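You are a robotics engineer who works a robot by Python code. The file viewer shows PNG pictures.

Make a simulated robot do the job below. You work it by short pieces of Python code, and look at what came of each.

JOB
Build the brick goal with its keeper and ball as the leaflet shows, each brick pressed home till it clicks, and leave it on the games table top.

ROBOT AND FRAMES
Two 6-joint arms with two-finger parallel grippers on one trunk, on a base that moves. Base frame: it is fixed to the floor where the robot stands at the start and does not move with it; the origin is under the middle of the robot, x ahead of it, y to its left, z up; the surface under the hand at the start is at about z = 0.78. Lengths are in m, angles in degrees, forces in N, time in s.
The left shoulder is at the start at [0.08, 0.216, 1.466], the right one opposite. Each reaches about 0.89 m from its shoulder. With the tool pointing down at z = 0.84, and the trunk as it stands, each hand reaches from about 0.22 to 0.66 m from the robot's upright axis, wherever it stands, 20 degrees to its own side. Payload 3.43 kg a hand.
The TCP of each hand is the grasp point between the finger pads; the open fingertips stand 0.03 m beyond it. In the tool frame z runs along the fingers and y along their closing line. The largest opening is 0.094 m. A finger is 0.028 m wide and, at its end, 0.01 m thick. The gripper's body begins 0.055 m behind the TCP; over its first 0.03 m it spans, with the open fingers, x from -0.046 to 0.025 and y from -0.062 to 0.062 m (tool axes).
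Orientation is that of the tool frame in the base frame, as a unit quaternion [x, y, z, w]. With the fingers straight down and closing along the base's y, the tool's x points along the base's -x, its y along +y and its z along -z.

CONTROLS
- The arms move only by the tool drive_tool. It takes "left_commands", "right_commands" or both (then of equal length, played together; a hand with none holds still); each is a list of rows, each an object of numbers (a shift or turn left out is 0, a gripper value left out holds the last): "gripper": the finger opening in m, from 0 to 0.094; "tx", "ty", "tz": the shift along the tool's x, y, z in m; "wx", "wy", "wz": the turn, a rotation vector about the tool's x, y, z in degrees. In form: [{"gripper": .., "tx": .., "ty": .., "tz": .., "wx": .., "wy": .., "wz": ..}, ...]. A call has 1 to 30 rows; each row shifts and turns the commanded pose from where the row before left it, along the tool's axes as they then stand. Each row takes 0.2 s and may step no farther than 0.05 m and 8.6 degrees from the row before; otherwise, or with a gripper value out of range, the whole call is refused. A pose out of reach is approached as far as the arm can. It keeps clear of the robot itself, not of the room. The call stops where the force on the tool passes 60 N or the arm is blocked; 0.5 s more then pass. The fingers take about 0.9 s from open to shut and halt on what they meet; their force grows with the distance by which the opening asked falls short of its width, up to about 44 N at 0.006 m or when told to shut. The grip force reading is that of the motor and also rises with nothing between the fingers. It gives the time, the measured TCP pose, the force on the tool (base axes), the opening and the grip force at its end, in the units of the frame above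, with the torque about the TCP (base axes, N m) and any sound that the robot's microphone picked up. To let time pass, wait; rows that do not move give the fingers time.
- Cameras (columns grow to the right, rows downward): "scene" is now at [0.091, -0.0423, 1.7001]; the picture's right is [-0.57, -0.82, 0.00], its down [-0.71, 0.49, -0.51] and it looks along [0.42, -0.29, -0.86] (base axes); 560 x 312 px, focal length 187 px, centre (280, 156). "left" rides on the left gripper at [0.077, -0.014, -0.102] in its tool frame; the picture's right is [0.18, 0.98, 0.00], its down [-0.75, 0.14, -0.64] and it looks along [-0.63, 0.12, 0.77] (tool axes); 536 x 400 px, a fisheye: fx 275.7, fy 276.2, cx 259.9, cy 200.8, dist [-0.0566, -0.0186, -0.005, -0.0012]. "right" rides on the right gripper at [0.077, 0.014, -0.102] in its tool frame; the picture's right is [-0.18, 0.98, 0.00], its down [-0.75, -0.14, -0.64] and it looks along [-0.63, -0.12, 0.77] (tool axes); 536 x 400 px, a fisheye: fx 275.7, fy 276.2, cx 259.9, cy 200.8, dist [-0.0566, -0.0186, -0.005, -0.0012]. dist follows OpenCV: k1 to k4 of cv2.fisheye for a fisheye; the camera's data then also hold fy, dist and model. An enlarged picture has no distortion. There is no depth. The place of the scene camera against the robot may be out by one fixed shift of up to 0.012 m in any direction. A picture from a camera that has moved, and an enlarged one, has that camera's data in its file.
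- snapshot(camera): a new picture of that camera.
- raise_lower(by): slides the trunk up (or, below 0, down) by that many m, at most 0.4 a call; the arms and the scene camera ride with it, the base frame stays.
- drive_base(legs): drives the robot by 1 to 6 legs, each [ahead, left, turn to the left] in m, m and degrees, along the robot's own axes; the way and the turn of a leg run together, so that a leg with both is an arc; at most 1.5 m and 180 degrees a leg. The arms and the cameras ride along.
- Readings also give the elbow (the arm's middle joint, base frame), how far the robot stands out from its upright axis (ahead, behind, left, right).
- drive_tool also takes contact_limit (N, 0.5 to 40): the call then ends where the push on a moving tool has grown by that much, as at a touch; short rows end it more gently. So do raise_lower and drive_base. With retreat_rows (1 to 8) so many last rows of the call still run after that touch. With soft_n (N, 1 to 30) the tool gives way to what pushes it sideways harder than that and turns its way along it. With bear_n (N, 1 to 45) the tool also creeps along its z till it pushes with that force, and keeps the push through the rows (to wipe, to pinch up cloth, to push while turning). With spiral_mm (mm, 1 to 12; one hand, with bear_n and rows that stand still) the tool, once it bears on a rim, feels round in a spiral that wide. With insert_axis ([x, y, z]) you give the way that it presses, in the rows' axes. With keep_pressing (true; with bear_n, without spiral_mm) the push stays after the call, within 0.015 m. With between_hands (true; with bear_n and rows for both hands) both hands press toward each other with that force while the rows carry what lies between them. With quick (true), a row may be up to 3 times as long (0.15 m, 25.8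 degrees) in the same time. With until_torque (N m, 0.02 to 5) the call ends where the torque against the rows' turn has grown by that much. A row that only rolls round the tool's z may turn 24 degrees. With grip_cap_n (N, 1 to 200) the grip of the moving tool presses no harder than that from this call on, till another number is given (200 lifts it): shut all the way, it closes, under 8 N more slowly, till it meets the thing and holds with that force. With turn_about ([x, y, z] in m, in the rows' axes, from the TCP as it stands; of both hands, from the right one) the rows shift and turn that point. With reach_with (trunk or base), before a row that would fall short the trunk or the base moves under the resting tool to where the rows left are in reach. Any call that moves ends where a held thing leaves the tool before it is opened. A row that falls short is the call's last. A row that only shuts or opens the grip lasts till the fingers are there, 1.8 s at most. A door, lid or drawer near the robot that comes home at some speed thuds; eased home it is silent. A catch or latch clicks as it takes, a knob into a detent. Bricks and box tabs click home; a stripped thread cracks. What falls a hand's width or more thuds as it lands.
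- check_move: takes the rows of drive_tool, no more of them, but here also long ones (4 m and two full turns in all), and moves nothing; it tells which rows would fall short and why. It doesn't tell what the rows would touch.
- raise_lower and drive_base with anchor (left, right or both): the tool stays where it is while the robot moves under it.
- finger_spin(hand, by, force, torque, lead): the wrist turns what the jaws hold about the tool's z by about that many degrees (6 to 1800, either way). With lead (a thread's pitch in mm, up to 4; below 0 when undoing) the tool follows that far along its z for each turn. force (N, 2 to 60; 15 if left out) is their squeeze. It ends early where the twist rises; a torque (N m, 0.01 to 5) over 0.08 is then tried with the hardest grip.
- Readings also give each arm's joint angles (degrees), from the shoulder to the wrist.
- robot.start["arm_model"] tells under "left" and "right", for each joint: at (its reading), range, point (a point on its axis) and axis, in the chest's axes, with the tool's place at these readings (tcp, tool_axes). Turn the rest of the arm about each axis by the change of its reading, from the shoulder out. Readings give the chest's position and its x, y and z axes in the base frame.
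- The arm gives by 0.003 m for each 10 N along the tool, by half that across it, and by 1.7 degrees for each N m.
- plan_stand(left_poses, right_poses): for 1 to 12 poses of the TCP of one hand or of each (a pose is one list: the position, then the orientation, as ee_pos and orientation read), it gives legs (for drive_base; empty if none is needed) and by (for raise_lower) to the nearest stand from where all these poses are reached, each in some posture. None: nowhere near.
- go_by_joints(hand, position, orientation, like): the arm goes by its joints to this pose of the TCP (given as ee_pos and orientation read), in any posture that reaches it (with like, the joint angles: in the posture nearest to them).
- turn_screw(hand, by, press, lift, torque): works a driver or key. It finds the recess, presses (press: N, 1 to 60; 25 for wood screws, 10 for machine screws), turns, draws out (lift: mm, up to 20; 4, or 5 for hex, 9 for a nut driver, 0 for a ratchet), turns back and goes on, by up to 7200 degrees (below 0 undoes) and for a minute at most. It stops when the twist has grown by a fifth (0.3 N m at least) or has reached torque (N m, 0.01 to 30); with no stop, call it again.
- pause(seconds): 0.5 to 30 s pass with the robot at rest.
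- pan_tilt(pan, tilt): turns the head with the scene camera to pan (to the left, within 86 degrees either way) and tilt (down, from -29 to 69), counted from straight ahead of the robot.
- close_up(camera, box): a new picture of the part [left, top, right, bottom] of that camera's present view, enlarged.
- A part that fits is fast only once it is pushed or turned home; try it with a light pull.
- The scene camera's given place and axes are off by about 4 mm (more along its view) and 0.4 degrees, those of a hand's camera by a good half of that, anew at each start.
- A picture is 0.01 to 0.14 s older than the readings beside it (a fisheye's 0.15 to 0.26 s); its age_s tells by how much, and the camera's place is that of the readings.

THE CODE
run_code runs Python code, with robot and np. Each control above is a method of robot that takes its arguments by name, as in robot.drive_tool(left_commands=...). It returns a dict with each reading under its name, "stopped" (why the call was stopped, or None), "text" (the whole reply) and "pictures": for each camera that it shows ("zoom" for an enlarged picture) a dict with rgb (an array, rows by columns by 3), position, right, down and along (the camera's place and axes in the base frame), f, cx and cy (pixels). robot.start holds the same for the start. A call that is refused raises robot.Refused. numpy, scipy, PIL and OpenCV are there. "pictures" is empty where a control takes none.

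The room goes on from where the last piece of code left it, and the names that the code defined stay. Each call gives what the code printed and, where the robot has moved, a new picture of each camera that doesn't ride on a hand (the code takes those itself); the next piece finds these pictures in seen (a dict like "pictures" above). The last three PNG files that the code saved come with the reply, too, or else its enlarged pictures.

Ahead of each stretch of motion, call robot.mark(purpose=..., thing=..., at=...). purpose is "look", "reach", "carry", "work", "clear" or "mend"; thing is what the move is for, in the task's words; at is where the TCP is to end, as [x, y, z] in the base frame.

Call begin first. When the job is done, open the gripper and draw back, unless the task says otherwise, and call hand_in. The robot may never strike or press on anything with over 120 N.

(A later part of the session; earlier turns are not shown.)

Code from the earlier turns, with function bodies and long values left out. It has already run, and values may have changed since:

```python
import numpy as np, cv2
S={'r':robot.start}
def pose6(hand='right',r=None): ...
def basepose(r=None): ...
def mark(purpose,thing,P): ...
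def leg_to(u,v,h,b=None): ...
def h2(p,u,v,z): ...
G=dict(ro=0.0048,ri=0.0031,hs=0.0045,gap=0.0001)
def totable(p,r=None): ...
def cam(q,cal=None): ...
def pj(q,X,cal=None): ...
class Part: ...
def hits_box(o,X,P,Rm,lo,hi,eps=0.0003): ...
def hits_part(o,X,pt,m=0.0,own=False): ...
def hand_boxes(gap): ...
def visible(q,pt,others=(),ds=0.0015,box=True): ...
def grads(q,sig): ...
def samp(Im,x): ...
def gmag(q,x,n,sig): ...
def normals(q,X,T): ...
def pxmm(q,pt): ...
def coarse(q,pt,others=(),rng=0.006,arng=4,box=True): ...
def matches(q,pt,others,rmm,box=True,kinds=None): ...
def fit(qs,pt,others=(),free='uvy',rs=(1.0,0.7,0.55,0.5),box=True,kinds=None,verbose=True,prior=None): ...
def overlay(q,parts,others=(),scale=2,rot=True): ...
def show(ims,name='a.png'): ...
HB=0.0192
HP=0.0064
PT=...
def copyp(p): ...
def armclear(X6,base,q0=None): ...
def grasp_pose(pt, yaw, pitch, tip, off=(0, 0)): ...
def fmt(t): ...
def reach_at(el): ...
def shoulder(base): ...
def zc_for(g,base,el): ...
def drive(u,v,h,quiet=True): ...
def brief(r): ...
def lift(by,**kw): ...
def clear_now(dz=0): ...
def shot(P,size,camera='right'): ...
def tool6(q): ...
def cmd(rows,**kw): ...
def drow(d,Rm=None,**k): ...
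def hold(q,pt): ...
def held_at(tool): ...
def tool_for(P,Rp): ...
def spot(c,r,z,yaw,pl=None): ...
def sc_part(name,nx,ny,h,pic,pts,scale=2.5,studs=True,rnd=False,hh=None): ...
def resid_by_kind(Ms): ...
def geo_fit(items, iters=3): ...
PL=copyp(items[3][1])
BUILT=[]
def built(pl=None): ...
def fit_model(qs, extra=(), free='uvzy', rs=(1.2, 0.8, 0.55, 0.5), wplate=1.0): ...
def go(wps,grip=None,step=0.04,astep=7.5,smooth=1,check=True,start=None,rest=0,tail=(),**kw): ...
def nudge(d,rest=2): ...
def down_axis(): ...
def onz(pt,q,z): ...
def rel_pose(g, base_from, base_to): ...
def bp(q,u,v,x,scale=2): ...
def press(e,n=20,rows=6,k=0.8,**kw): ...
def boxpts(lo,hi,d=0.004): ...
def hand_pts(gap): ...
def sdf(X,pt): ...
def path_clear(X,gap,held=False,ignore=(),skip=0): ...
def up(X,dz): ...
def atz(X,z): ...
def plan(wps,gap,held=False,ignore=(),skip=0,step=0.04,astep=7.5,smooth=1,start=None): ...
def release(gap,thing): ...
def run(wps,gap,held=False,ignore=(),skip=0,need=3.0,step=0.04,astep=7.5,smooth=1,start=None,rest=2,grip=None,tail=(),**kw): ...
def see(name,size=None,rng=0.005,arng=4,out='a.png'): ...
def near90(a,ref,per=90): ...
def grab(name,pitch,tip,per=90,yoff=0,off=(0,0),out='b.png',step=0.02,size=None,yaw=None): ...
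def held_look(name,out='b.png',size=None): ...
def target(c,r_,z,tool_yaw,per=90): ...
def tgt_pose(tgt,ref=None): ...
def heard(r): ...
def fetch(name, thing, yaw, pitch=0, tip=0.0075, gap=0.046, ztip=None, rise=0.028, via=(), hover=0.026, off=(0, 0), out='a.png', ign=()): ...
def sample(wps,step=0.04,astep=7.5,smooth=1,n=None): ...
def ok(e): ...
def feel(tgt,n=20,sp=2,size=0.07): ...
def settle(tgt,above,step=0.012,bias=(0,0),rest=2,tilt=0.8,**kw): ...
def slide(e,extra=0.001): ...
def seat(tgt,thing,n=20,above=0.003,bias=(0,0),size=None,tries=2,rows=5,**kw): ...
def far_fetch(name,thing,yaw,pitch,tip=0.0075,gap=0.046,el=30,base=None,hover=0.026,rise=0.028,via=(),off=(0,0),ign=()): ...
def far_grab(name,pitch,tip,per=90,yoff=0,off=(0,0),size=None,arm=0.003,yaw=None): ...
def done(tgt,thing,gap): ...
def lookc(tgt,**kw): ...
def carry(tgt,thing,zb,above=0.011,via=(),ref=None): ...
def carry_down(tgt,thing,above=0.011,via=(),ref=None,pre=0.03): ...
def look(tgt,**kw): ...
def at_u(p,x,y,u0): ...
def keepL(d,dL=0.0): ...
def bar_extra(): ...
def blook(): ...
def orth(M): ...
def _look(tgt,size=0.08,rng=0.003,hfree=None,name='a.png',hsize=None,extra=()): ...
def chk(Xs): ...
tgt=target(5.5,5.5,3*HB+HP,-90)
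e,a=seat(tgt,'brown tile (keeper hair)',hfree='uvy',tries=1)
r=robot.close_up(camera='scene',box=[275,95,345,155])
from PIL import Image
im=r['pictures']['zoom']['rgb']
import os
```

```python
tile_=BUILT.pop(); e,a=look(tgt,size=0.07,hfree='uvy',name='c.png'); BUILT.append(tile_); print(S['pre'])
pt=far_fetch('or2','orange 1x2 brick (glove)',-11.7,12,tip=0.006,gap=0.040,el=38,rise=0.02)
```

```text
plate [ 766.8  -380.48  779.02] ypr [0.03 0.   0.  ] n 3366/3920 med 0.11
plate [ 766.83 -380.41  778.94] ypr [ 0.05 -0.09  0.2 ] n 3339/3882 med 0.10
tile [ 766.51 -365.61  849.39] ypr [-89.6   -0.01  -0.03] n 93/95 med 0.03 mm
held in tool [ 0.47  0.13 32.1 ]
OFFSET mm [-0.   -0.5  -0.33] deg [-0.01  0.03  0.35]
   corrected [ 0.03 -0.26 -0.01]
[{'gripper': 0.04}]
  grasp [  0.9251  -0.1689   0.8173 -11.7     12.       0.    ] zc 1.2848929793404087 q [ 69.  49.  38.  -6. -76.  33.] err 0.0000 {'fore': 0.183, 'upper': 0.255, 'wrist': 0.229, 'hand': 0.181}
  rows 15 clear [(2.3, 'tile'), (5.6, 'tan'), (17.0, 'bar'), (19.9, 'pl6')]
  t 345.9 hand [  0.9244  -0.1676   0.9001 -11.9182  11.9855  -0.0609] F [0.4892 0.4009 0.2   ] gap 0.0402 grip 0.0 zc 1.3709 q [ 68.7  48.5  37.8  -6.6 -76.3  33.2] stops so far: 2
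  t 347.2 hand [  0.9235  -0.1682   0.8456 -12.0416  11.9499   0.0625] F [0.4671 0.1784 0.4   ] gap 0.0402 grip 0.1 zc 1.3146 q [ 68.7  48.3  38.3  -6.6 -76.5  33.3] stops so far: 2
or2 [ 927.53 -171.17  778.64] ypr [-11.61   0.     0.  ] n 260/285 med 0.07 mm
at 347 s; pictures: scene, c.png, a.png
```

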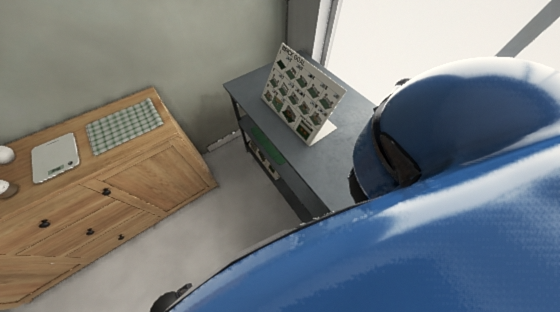

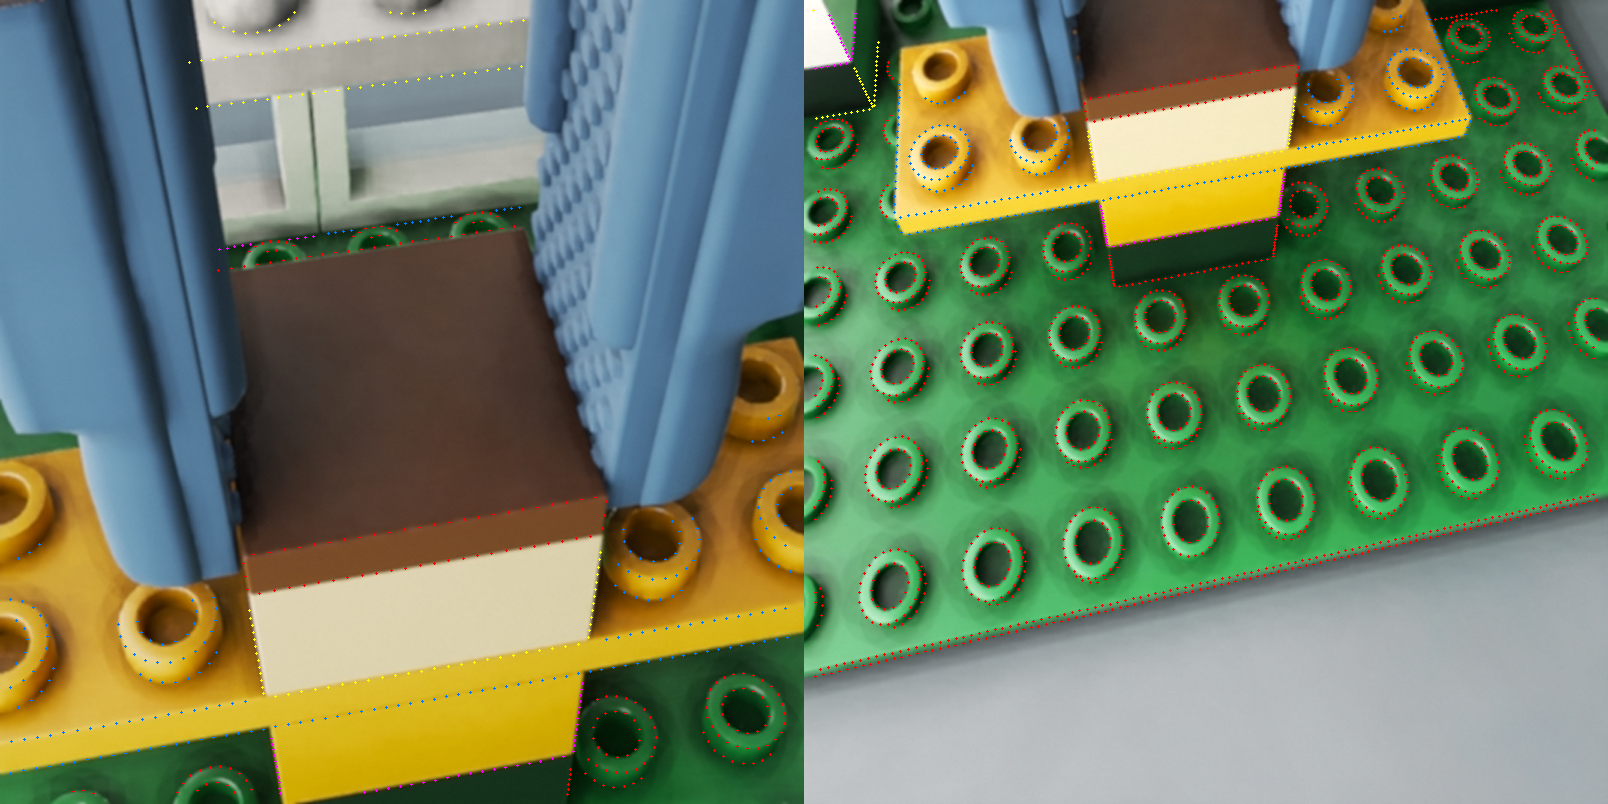

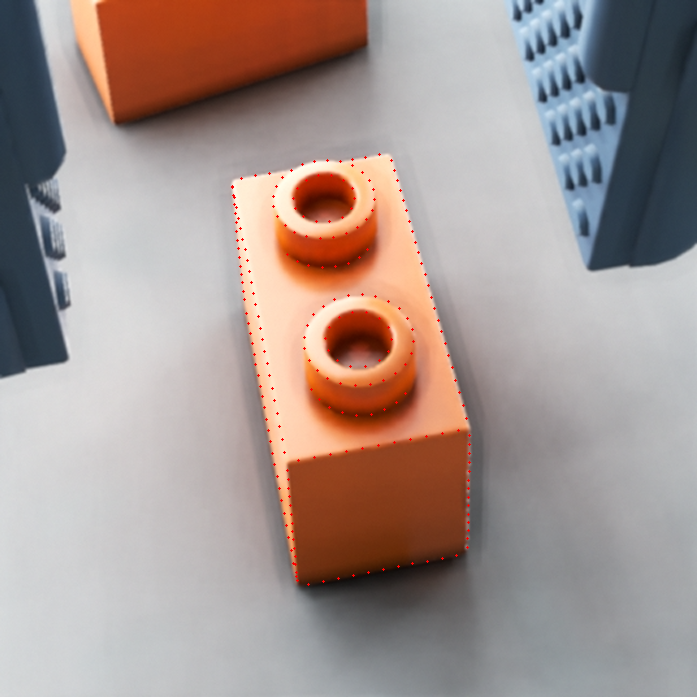

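```python
grab('or2',12,0.0065,per=180)
tgt=target(3,5.5,2*HB+HP,-90); X=tgt_pose(tgt); print(tgt,X)
b=basepose()
for zc in (1.34,1.36,1.38): print(zc,fmt(armclear(up(X,0.03),list(b[:3])+[zc])))
print(path_clear(np.array([up(X,0.02),X]),0.0145,held=False), path_clear(np.array([up(X,0.02),X]),0.021,held=False))
```

```text
rows 4 clear [(5.4, 'table'), (11.5, 'or2'), (31.4, 'or1'), (77.5, 'ball')]
  t 349.3 hand [  0.9231  -0.1724   0.8168 -11.5501  11.9839  -0.0996] F [ 0.8408  0.3211 -0.2   ] gap 0.0144 grip 44.0 zc 1.3147 q [ 69.   50.5  28.8  -6.7 -69.2  33.3] stops so far: 2
or2 [ 929.06 -172.65  778.8 ] ypr [-11.65   0.     0.  ] n 127/159 med 0.13 mm
held in tool [ 2.32  0.1  38.02]
  tool [  0.9235  -0.1716   0.8165 -11.2595  12.0286  -0.107 ]
(3, 5.5, 0.0448, -90.0) [  0.8064  -0.3594   0.8682 -89.5624  12.0286  -0.107 ]
1.34 q [  83.   25.   84.  -13. -110.   91.] err 0.0000 {'fore': 0.292, 'upper': 0.354, 'wrist': 0.307, 'hand': 0.229}
1.36 q [  83.   25.   82.  -13. -107.   92.] err 0.0000 {'fore': 0.293, 'upper': 0.36, 'wrist': 0.307, 'hand': 0.229}
1.38 q [  83.   24.   79.  -12. -104.   93.] err 0.0000 {'fore': 0.293, 'upper': 0.366, 'wrist': 0.307, 'hand': 0.229}
[(0.8, 'pl6'), (6.1, 'tan'), (6.1, 'tile'), (11.7, 'yel')] [(0.8, 'pl6'), (2.8, 'tan'), (2.8, 'tile'), (9.4, 'yel')]
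at 349 s; pictures: scene, b.png
```

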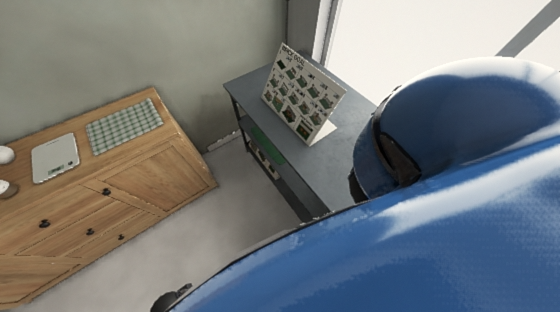

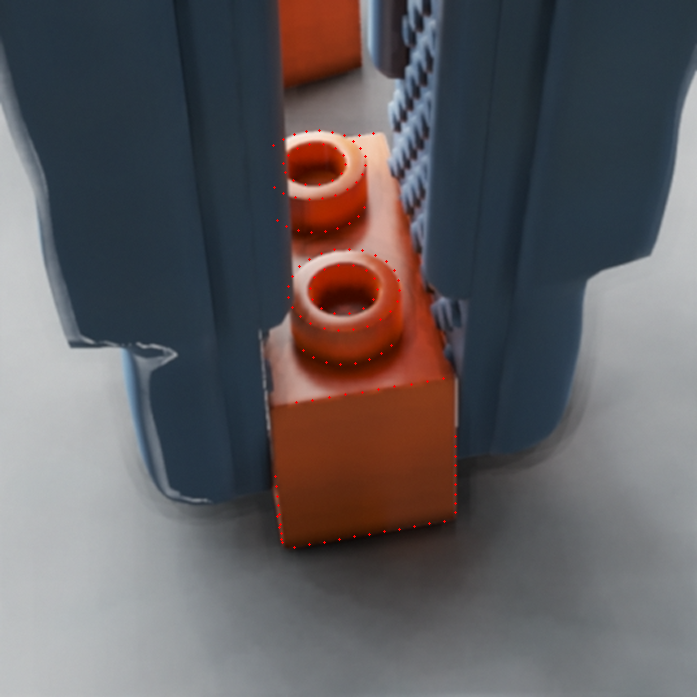

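```python
mark('carry','orange 1x2 brick (glove)',X)
lift(0.06)
run([X+np.array([0.012,0.06,0.016,6,0,0]),X+np.array([0.001,0.01,0.013,0,0,0]),X+np.array([0.001,0,0.011,0,0,0])],S['r']['right_finger_gap'],held=True,step=0.035,rest=3)
e,a=lookc(tgt)
```

```text
t 350.6 hand [  0.9238  -0.1718   0.8766 -11.4382  11.9871  -0.1113] F [-0.0221 -0.2225  0.3   ] gap 0.0143 grip 44.4 zc 1.3758 q [ 69.   50.4  28.9  -6.7 -69.2  33.3] stops so far: 2
  rows 14 clear [(6.9, 'pl6'), (7.2, 'tan'), (7.2, 'tile'), (16.5, 'bar')]
  t 354.1 hand [  0.807   -0.3581   0.8784 -89.5589  11.7499  -0.1904] F [-0.2361  0.338  -0.1   ] gap 0.0143 grip 44.3 zc 1.3758 q [  82.8   24.    76.4  -11.9 -101.6   93.5] stops so far: 2
plate [ 767.88 -379.58  779.92] ypr [0.15 0.   0.  ] n 3245/3646 med 0.10
plate [ 767.91 -379.51  779.81] ypr [ 0.16 -0.07  0.21] n 3263/3642 med 0.10
or2 [ 807.71 -362.93  842.19] ypr [-89.62   0.09  -0.22] n 129/161 med 0.07 mm
held in tool [ 2.4   0.16 38.01]
OFFSET mm [ 0.07  1.14 10.69] deg [0.09 0.22 0.22]
   corrected [ 0.1   1.39 11.  ]
at 354 s; pictures: scene, a.png
```

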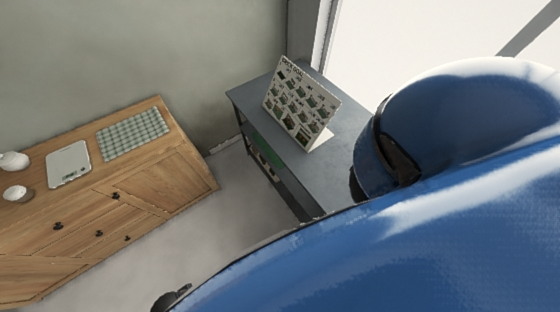

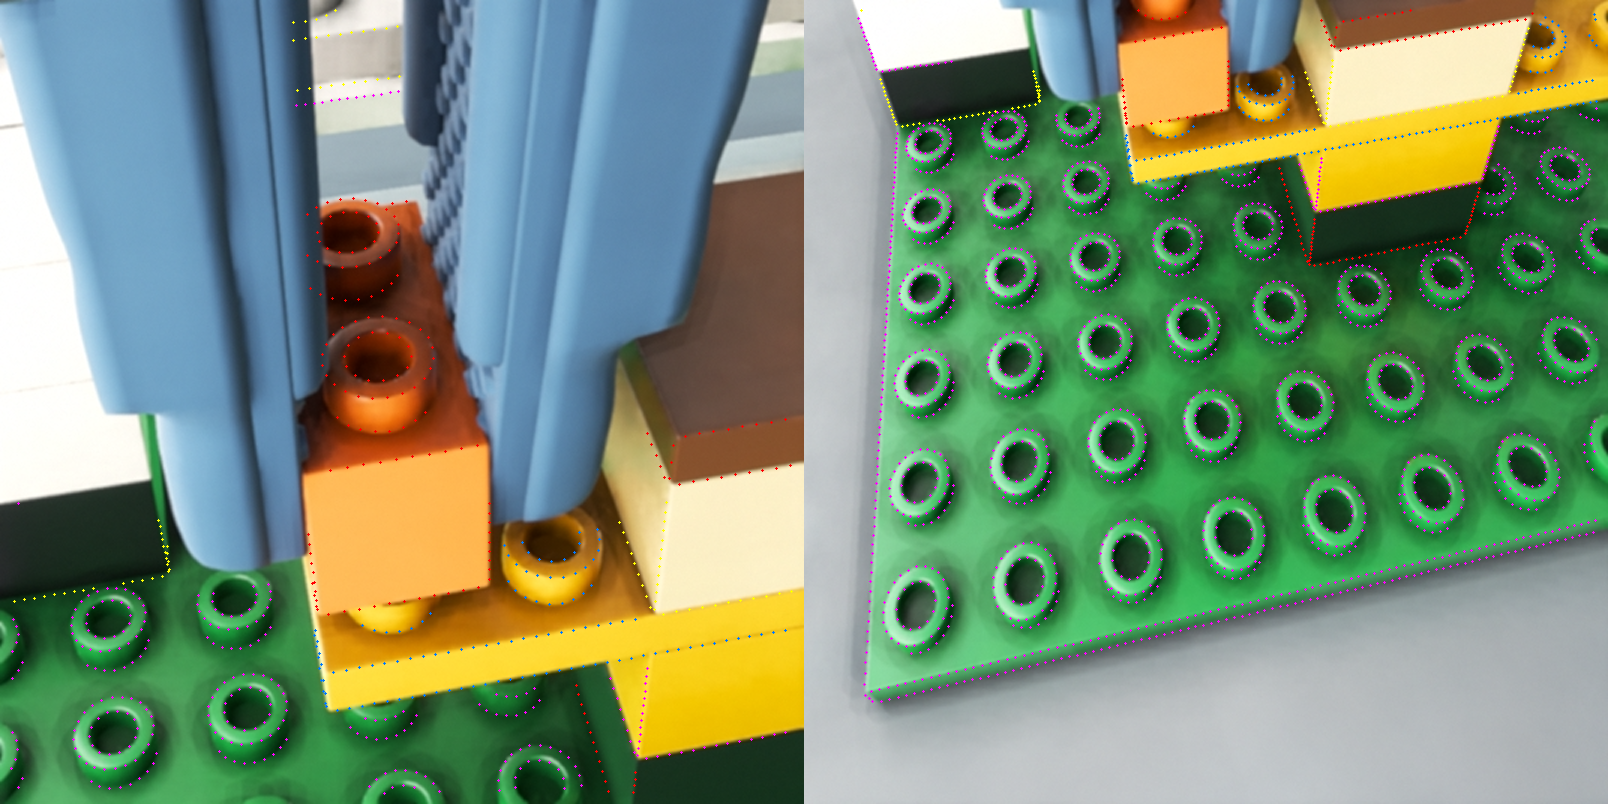

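```python
e,a=seat(tgt,'orange 1x2 brick (glove)',n=8,above=0.0033,tries=1); print(ok(e),S['r'].get('right_mean force'))
```

```text
t 355.4 hand [  0.8074  -0.3591   0.8716 -89.5589  11.7499  -0.1904] F [-0.3023 -0.3295  0.5   ] gap 0.0145 grip 43.8 zc 1.3758 q [  82.9   23.9   75.3  -11.9 -100.4   93.7] stops so far: 2
plate [ 767.32 -380.64  780.53] ypr [0.03 0.   0.  ] n 3205/3577 med 0.10
plate [ 767.34 -380.61  780.46] ypr [ 0.05 -0.06  0.1 ] n 3204/3575 med 0.10
or2 [ 806.83 -364.42  835.69] ypr [-89.75   0.08  -0.16] n 132/162 med 0.07 mm
held in tool [ 2.43  0.08 38.11]
OFFSET mm [-0.31  0.46  3.77] deg [0.08 0.16 0.2 ]
   corrected [-0.28  0.73  4.07]
  t 356.7 hand [  0.8081  -0.3627   0.8721 -89.5589  11.7499  -0.1904] F [0.6047 0.6591 0.4   ] gap 0.0145 grip 44.2 zc 1.3758 q [  83.2   24.    75.1  -11.9 -100.3   93.4] stops so far: 2
plate [ 767.8  -381.2   780.19] ypr [-0.03  0.    0.  ] n 3216/3592 med 0.10
plate [ 767.85 -381.19  780.01] ypr [ 0.01 -0.16  0.13] n 3221/3607 med 0.10
or2 [ 807.82 -367.46  835.64] ypr [-89.84   0.09  -0.24] n 140/162 med 0.08 mm
held in tool [ 2.57  0.12 37.82]
OFFSET mm [ 0.47 -1.86  4.01] deg [0.09 0.24 0.14]
   corrected [ 0.5  -1.6   4.31]
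NOT ENGAGED
False [0.01, -0.12, 0.06]
at 357 s; pictures: scene, c.png
```

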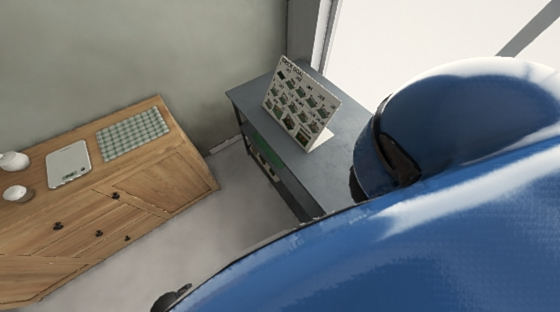

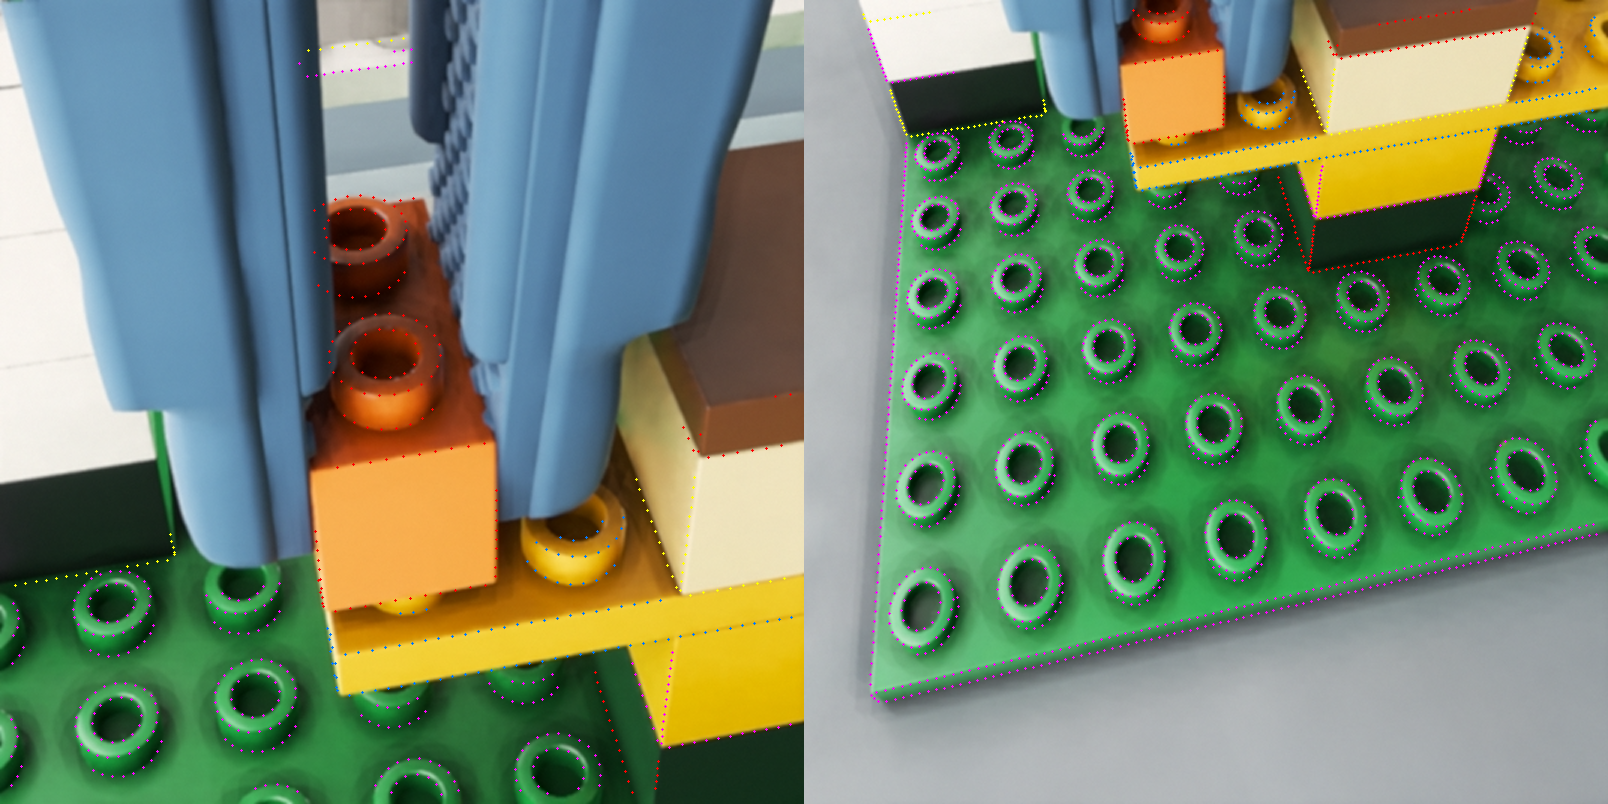

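```python
Rm=S['q']['tool'][1]
cmd([drow([-0.0005,0.0016,-0.0002],Rm),drow([0,0,-0.0013],Rm)]+[dict(tx=0.0)]*3)
e,a=look(tgt,size=0.07,name='c.png'); print(S['r'].get('right_mean force'),G)
```

```text
t 357.8 hand [  0.807   -0.3602   0.8706 -89.5589  11.7499  -0.1904] F [-0.3516  0.0798  1.3   ] gap 0.0145 grip 43.9 zc 1.3758 q [  83.    24.1   74.8  -11.9 -100.1   93.6] stops so far: 2
plate [ 767.84 -381.73  780.92] ypr [-0.13  0.    0.  ] n 3237/3608 med 0.10
plate [ 767.84 -381.72  780.9 ] ypr [-0.13 -0.01  0.02] n 3257/3607 med 0.10
or2 [ 807.78 -366.14  834.78] ypr [-89.75   0.19  -0.11] n 136/162 med 0.08 mm
held in tool [ 2.46  0.06 38.11]
OFFSET mm [-0.05 -0.26  2.62] deg [0.19 0.11 0.38]
   corrected [-0.02  0.01  2.92]
[-0.06, 0.16, 1.2] {'ro': 0.00469, 'ri': 0.00282, 'hs': 0.00412, 'gap': 0.0002}
at 358 s; pictures: scene, c.png
```

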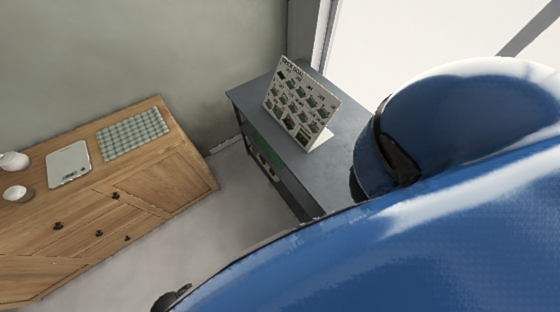

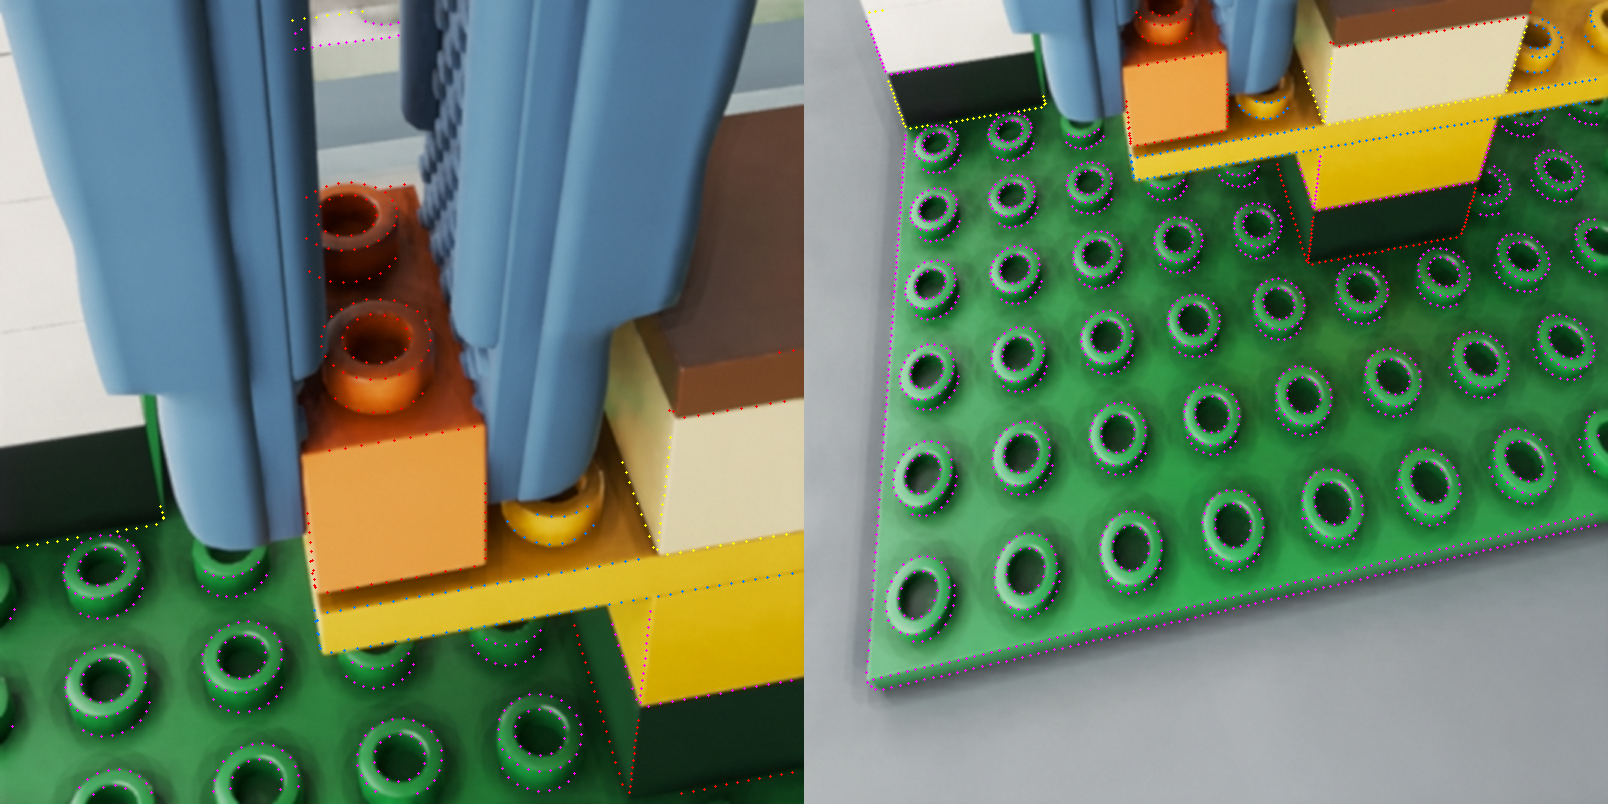

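```python
r=press([0,0,0],n=8,rows=6); S['click']='click' in heard(r)
e,a=look(tgt,size=0.07,name='c.png'); print(ok(e),r.get('right_mean force'))
```

```text
t 359.5 hand [  0.808   -0.3593   0.8677 -89.5617  11.9085  -0.1612] F [-0.1868 -0.0713  9.6   ] gap 0.0145 grip 43.8 zc 1.3759 q [ 83.   24.2  73.9 -12.  -99.3  93.8] heard: click stops so far: 2
plate [ 767.32 -381.87  780.32] ypr [-0.14  0.    0.  ] n 3200/3580 med 0.11
plate [ 767.29 -381.89  780.43] ypr [-0.17  0.08 -0.11] n 3185/3578 med 0.11
or2 [ 807.59 -365.99  830.57] ypr [-90.01   0.11  -0.04] n 124/146 med 0.10 mm
held in tool [ 2.43  0.04 38.16]
OFFSET mm [-0.01 -0.31 -0.76] deg [0.11 0.03 0.15]
   corrected [ 0.02 -0.04 -0.46]
True [-0.03, -0.08, 5.16]
at 360 s; pictures: scene, c.png
```

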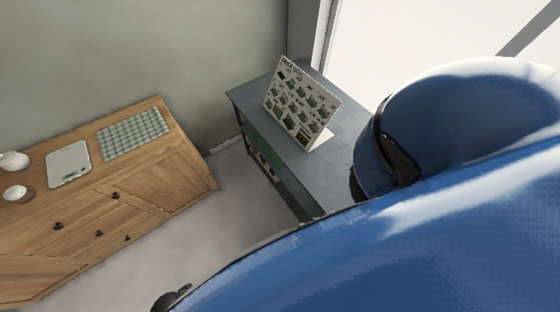

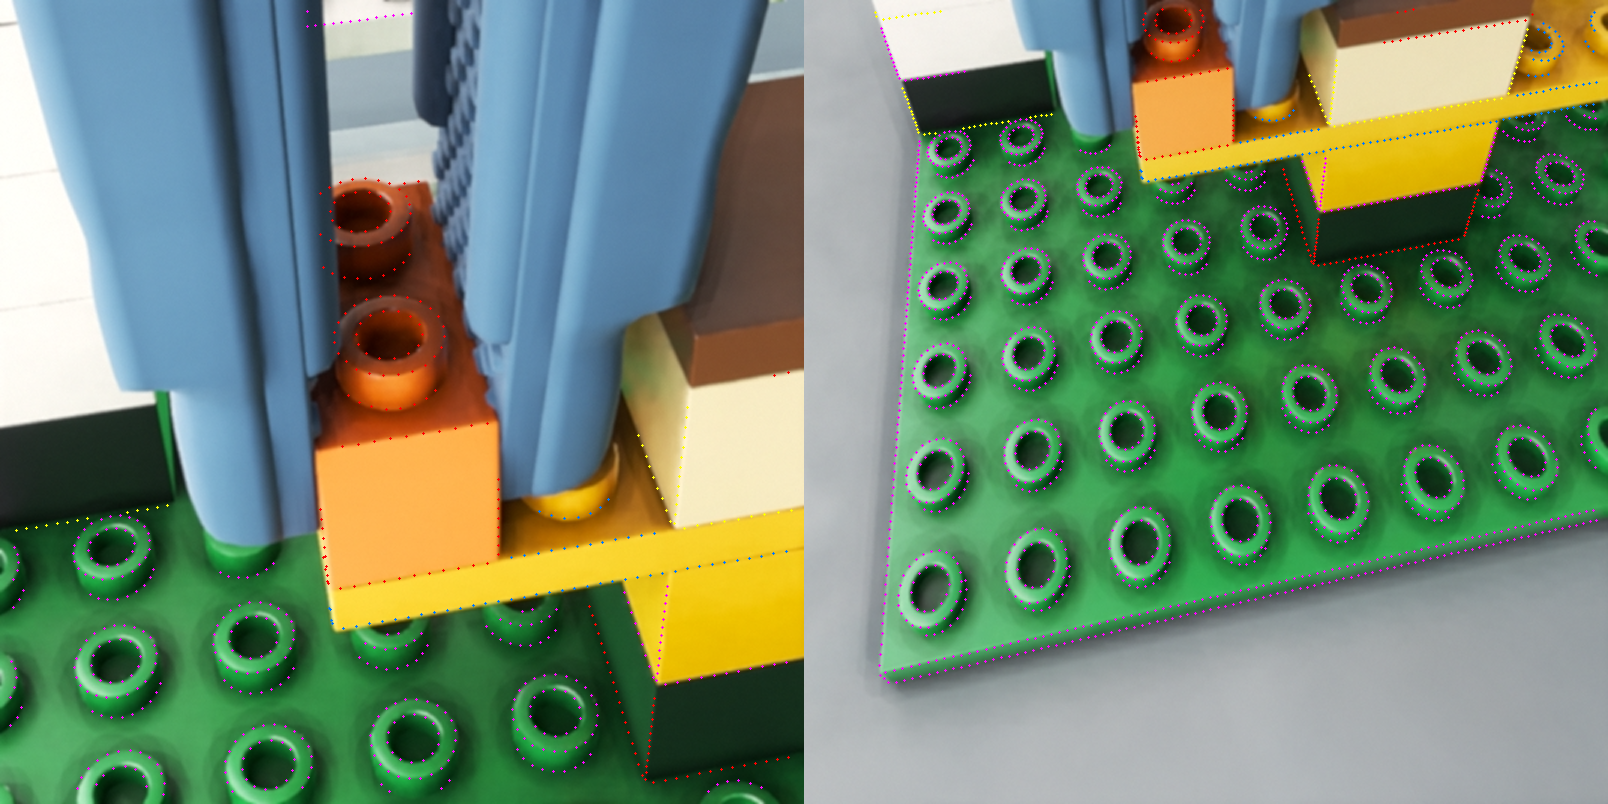

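```python
done(tgt,'orange 1x2 brick (glove)',0.0205)
g=grasp_pose(PT['or1'],-0.3,18,0.004); b=basepose(); zc=zc_for(g,list(b[:3]),36); print(g,zc,fmt(armclear(g,list(b[:3])+[zc+0.026])))
pre=rel_pose(g,list(b[:3])+[zc],b); mark('reach','second orange 1x2 brick (glove)',g); p=pose6()
w=[p+np.array([0,0.002,0.014,0,0,0]),p+np.array([0.001,0.008,0.032,0,0,0]),pre]
run(w,0.0205,skip=0.002,need=1.0,rest=0,grip=lambda i,n:0.046 if i>=5 else None)
lift(g[2]+0.026-pose6()[2]); pt=see('or1')
```

```text
t 360.3 hand [  0.8081  -0.3594   0.8677 -89.5617  11.9085  -0.1612] F [ 0.6675 -0.0662  3.4   ] gap 0.0145 grip 43.9 zc 1.3750 q [ 83.   24.1  74.1 -12.  -99.5  93.8] stops so far: 2
[ 0.9772 -0.1763  0.8159 -0.3    18.      0.    ] 1.227692862403492 q [ 71.  56.  27.  -6. -66.  20.] err 0.0000 {'fore': 0.202, 'upper': 0.25, 'wrist': 0.264, 'hand': 0.227}
  rows 16 clear [(0.9, 'or2'), (2.1, 'pl6'), (3.5, 'tan'), (3.6, 'tile')]
Traceback (most recent call last):
  File "code132", line 5, in <module>
    run(w,0.0205,skip=0.002,need=1.0,rest=0,grip=lambda i,n:0.046 if i>=5 else None)
    ~~~^^^^^^^^^^^^^^^^^^^^^^^^^^^^^^^^^^^^^^^^^^^^^^^^^^^^^^^^^^^^^^^^^^^^^^^^^^^^^
  File "code51", line 40, in run
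    if c<need: raise RuntimeError('too close')
               ^^^^^^^^^^^^^^^^^^^^^^^^^^^^^^^
RuntimeError: too close
at 360 s; pictures: scene
```

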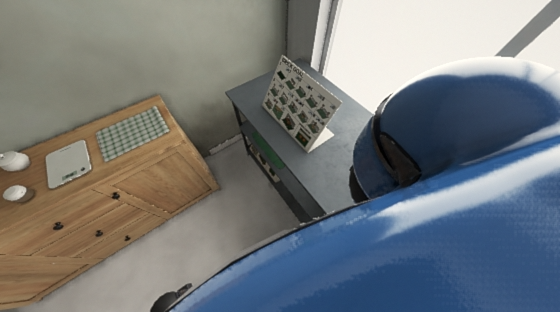

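```python
p=tool6(S['q']); print(p,S['pre'])
w=[p+np.array([0,0.0,0.014,0,0,0]),p+np.array([0,0.004,0.036,0,0,0]),pre]
run(w,0.0205,start=p,skip=0.002,need=1.0,rest=0,grip=lambda i,n:0.046 if i>=6 else None)
lift(g[2]+0.026-pose6()[2]); pt=see('or1')
```

```text
[  0.8076  -0.3605   0.8684 -89.5401  11.9218  -0.142 ] [{'gripper': 0.0205}]
  rows 16 clear [(1.8, 'or2'), (2.4, 'pl6'), (3.1, 'tan'), (3.1, 'tile')]
  t 364.7 hand [ 0.9774 -0.1777  0.9607 -0.0641 17.682  -0.1211] F [ 0.0849 -0.5028 -1.    ] gap 0.0461 grip 0.1 zc 1.3750 q [ 71.3  55.1  34.1  -5.6 -72.4  18.7] stops so far: 2
  t 366.6 hand [ 0.9777 -0.1773  0.8431 -0.1957 17.5469 -0.0079] F [ 0.7525 -0.569   0.9   ] gap 0.0461 grip 0.0 zc 1.2560 q [ 71.2  54.9  34.7  -5.6 -72.8  18.8] stops so far: 2
or1 [ 983.76 -178.12  778.91] ypr [-90.3   0.    0. ] n 228/245 med 0.04 mm
at 367 s; pictures: scene, a.png
```

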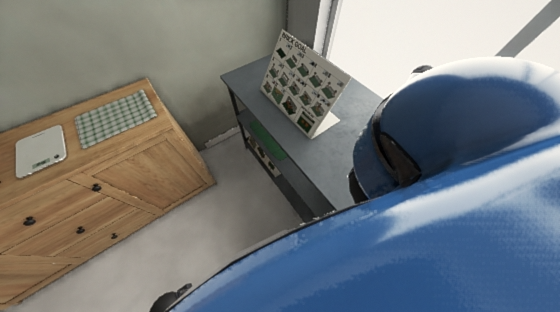

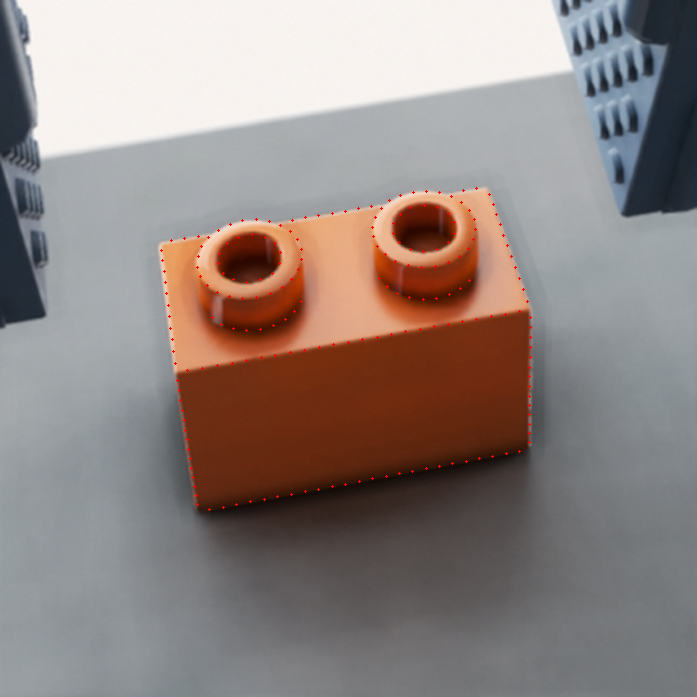

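```python
grab('or1',18,0.004,per=180,yoff=90)
tgt=target(8,5.5,2*HB+HP,0); X=tgt_pose(tgt); print(tgt,X)
b=basepose()
for zc in (1.30,1.32,1.34): print(zc,fmt(armclear(X,list(b[:3])+[zc])),fmt(armclear(up(X,0.02),list(b[:3])+[zc])))
print(path_clear(np.array([up(X,0.02),X]),0.0305,held=False))
print(chk([up(pose6(),0.06),X+np.array([0,0.05,0.0-0.04,0,0,0]),up(X,-0.06)]))
```

```text
rows 4 clear [(3.1, 'table'), (7.0, 'or1'), (73.7, 'ball'), (226.7, 'leaflet')]
  t 368.7 hand [ 0.9776 -0.179   0.8148 -0.7099 18.2567  0.0881] F [ 1.206  -0.0747 -0.5   ] gap 0.0306 grip 43.8 zc 1.2560 q [ 71.3  55.8  27.7  -6.1 -66.1  20. ] stops so far: 2
or1 [ 984.43 -178.46  779.88] ypr [-91.   0.   0.] n 154/179 med 0.05 mm
held in tool [ 4.   -0.09 36.15]
  tool [ 0.9768 -0.1783  0.8155 -0.537  18.3857  0.0778]
(8, 5.5, 0.0448, -90.0) [ 0.72   -0.3654  0.8669  0.296  18.3857  0.0778]
1.3 q [  88.    2.  117.   -0. -101.    0.] err 0.0000 {'fore': 0.333, 'upper': 0.41, 'wrist': 0.33, 'hand': 0.255} q [  88.    3.  119.   -0. -104.    0.] err 0.0000 {'fore': 0.334, 'upper': 0.406, 'wrist': 0.33, 'hand': 0.255}
1.32 q [ 88.   1. 115.  -0. -97.   0.] err 0.0000 {'fore': 0.333, 'upper': 0.419, 'wrist': 0.33, 'hand': 0.255} q [  88.    2.  117.   -0. -101.    0.] err 0.0000 {'fore': 0.334, 'upper': 0.416, 'wrist': 0.33, 'hand': 0.255}
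1.34 q [ 88.  -0. 112.  -0. -93.   0.] err 0.0000 {'fore': 0.333, 'upper': 0.428, 'wrist': 0.33, 'hand': 0.255} q [ 88.   1. 115.  -0. -97.   0.] err 0.0000 {'fore': 0.334, 'upper': 0.425, 'wrist': 0.33, 'hand': 0.255}
[(1.6, 'bar'), (2.6, 'pl6'), (3.5, 'w6'), (8.8, 'tan')]
every row is in reach
at 369 s; pictures: scene, b.png
```

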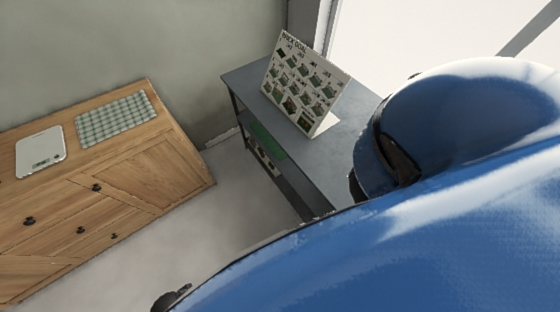

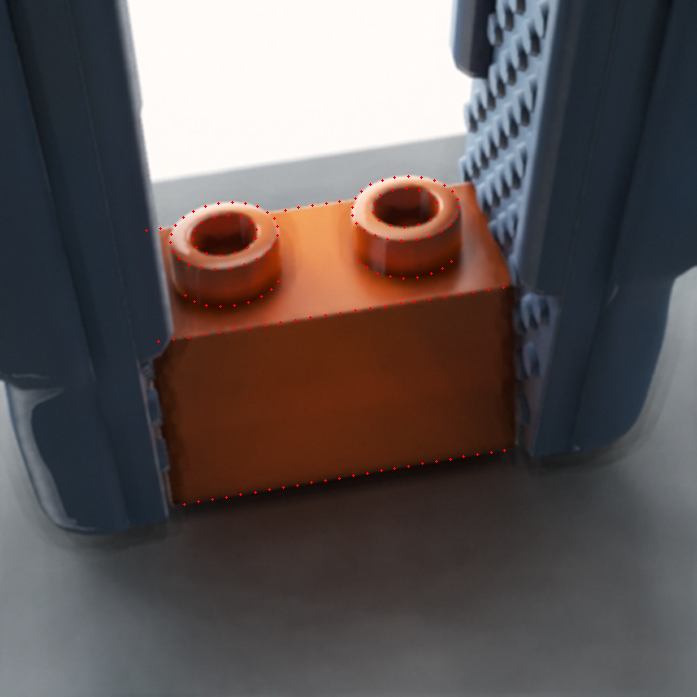

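```python
mark('carry','second orange 1x2 brick (glove)',X)
lift(0.06)
run([X+np.array([0.01,0.085,0.014,0,0,0]),X+np.array([0,0.025,0.012,0,0,0]),X+np.array([0,0.006,0.011,0,0,0])],S['r']['right_finger_gap'],held=True,step=0.035,rest=3)
e,a=lookc(tgt)
```

```text
t 370.0 hand [ 0.9768 -0.1789  0.8746 -0.7099 18.2567  0.0881] F [-0.3737 -0.1427 -0.7   ] gap 0.0306 grip 43.7 zc 1.3155 q [ 71.3  55.7  27.5  -6.1 -65.9  20. ] stops so far: 2
  rows 12 clear [(5.4, 'tile'), (6.9, 'pl6'), (6.9, 'tan'), (7.8, 'bar')]
  t 373.1 hand [ 0.7193 -0.3602  0.8745  0.6377 18.3883 -0.2223] F [-0.4535 -0.4943  0.3   ] gap 0.0306 grip 43.9 zc 1.3155 q [ 87.3   1.5 116.3  -0.5 -99.5   1. ] stops so far: 2
plate [ 766.14 -381.33  779.86] ypr [-0.03  0.    0.  ] n 3615/4160 med 0.12
plate [ 766.25 -381.3   779.81] ypr [ 0.   -0.12  0.1 ] n 3614/4149 med 0.11
or1 [ 725.32 -360.16  841.25] ypr [-89.99  -0.42  -0.11] n 156/177 med 0.04 mm
held in tool [ 4.27 -0.02 35.55]
OFFSET mm [-0.57  5.45 10.51] deg [-0.42  0.11  0.  ]
   corrected [-0.86  5.49 10.78]
at 373 s; pictures: scene, a.png
```

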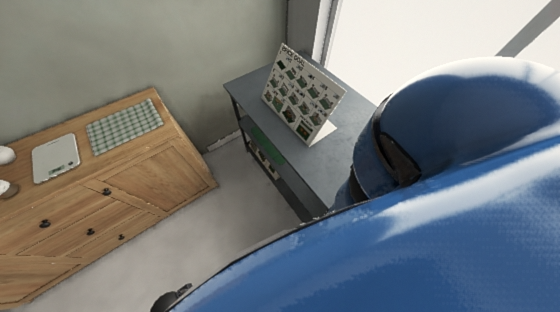

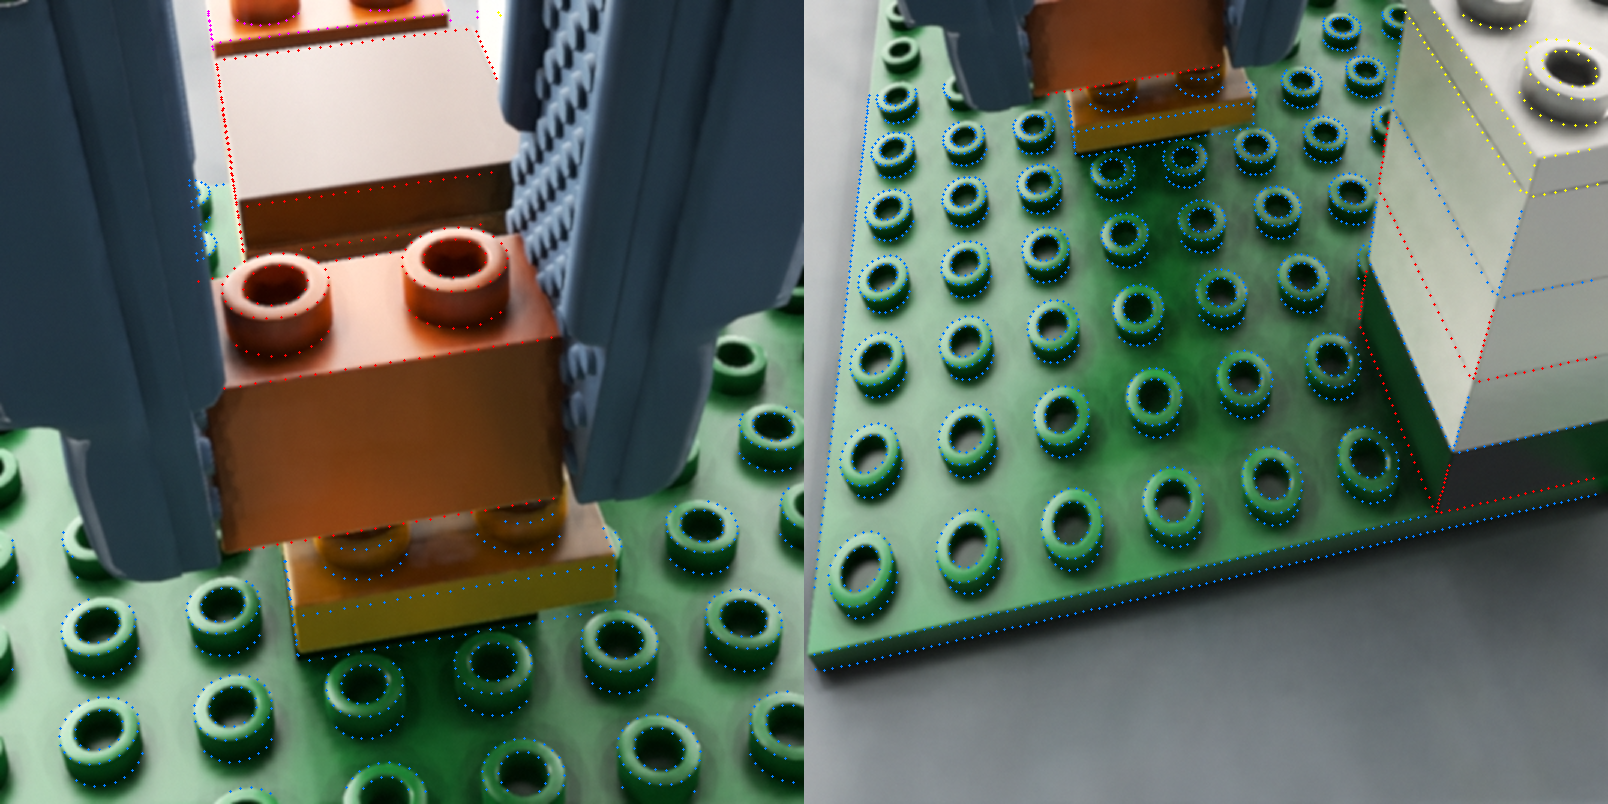

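```python
B={p.name:p for p in built()}; h=S['held']; qs=S['qs']
q1=shot(spot(7.5,5.5,0.035,0)[0],0.06); q2=shot(spot(5.5,5.5,0.06,0)[0],0.07)
for q_ in (q1,q2): q_['Rc0']=qs[0]['Rc0']; q_['tool']=qs[0]['tool']
for n in ('pl6','tile','or2','tan','yel','blk3','w6','bar'):
    for free in ('vz','uv'):
        p=copyp(B[n])
        try:
            fit([q1,q2]+qs,p,[x for k,x in B.items() if k!=n]+[h],free=free,verbose=False); print(n,free,np.round((p.P-B[n].P)*1000,2))
        except Exception as ex: print(n,'fail',ex)
show([overlay(q1,[h]+built()+[PL],scale=1.5),overlay(q2,[h]+built()+[PL],scale=1.5)],'a.png')
```

```text
pl6 vz [0.   0.1  1.37]
pl6 uv [ 1.2  -0.02  0.  ]
tile vz [0.   0.38 0.84]
tile uv [1.22 0.32 0.  ]
or2 vz [ 0.    0.13 -0.16]
or2 uv [-0.31  0.14  0.  ]
tan fail need at least one array to concatenate
tan fail need at least one array to concatenate
yel fail need at least one array to concatenate
yel fail need at least one array to concatenate
blk3 fail need at least one array to concatenate
blk3 fail need at least one array to concatenate
w6 vz [ 0.   -0.11 -0.56]
w6 uv [-0.27  0.13  0.  ]
bar vz [ 0.   -0.25  0.09]
bar uv [ 0.07 -0.3   0.  ]
at 373 s; pictures: a.png
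```

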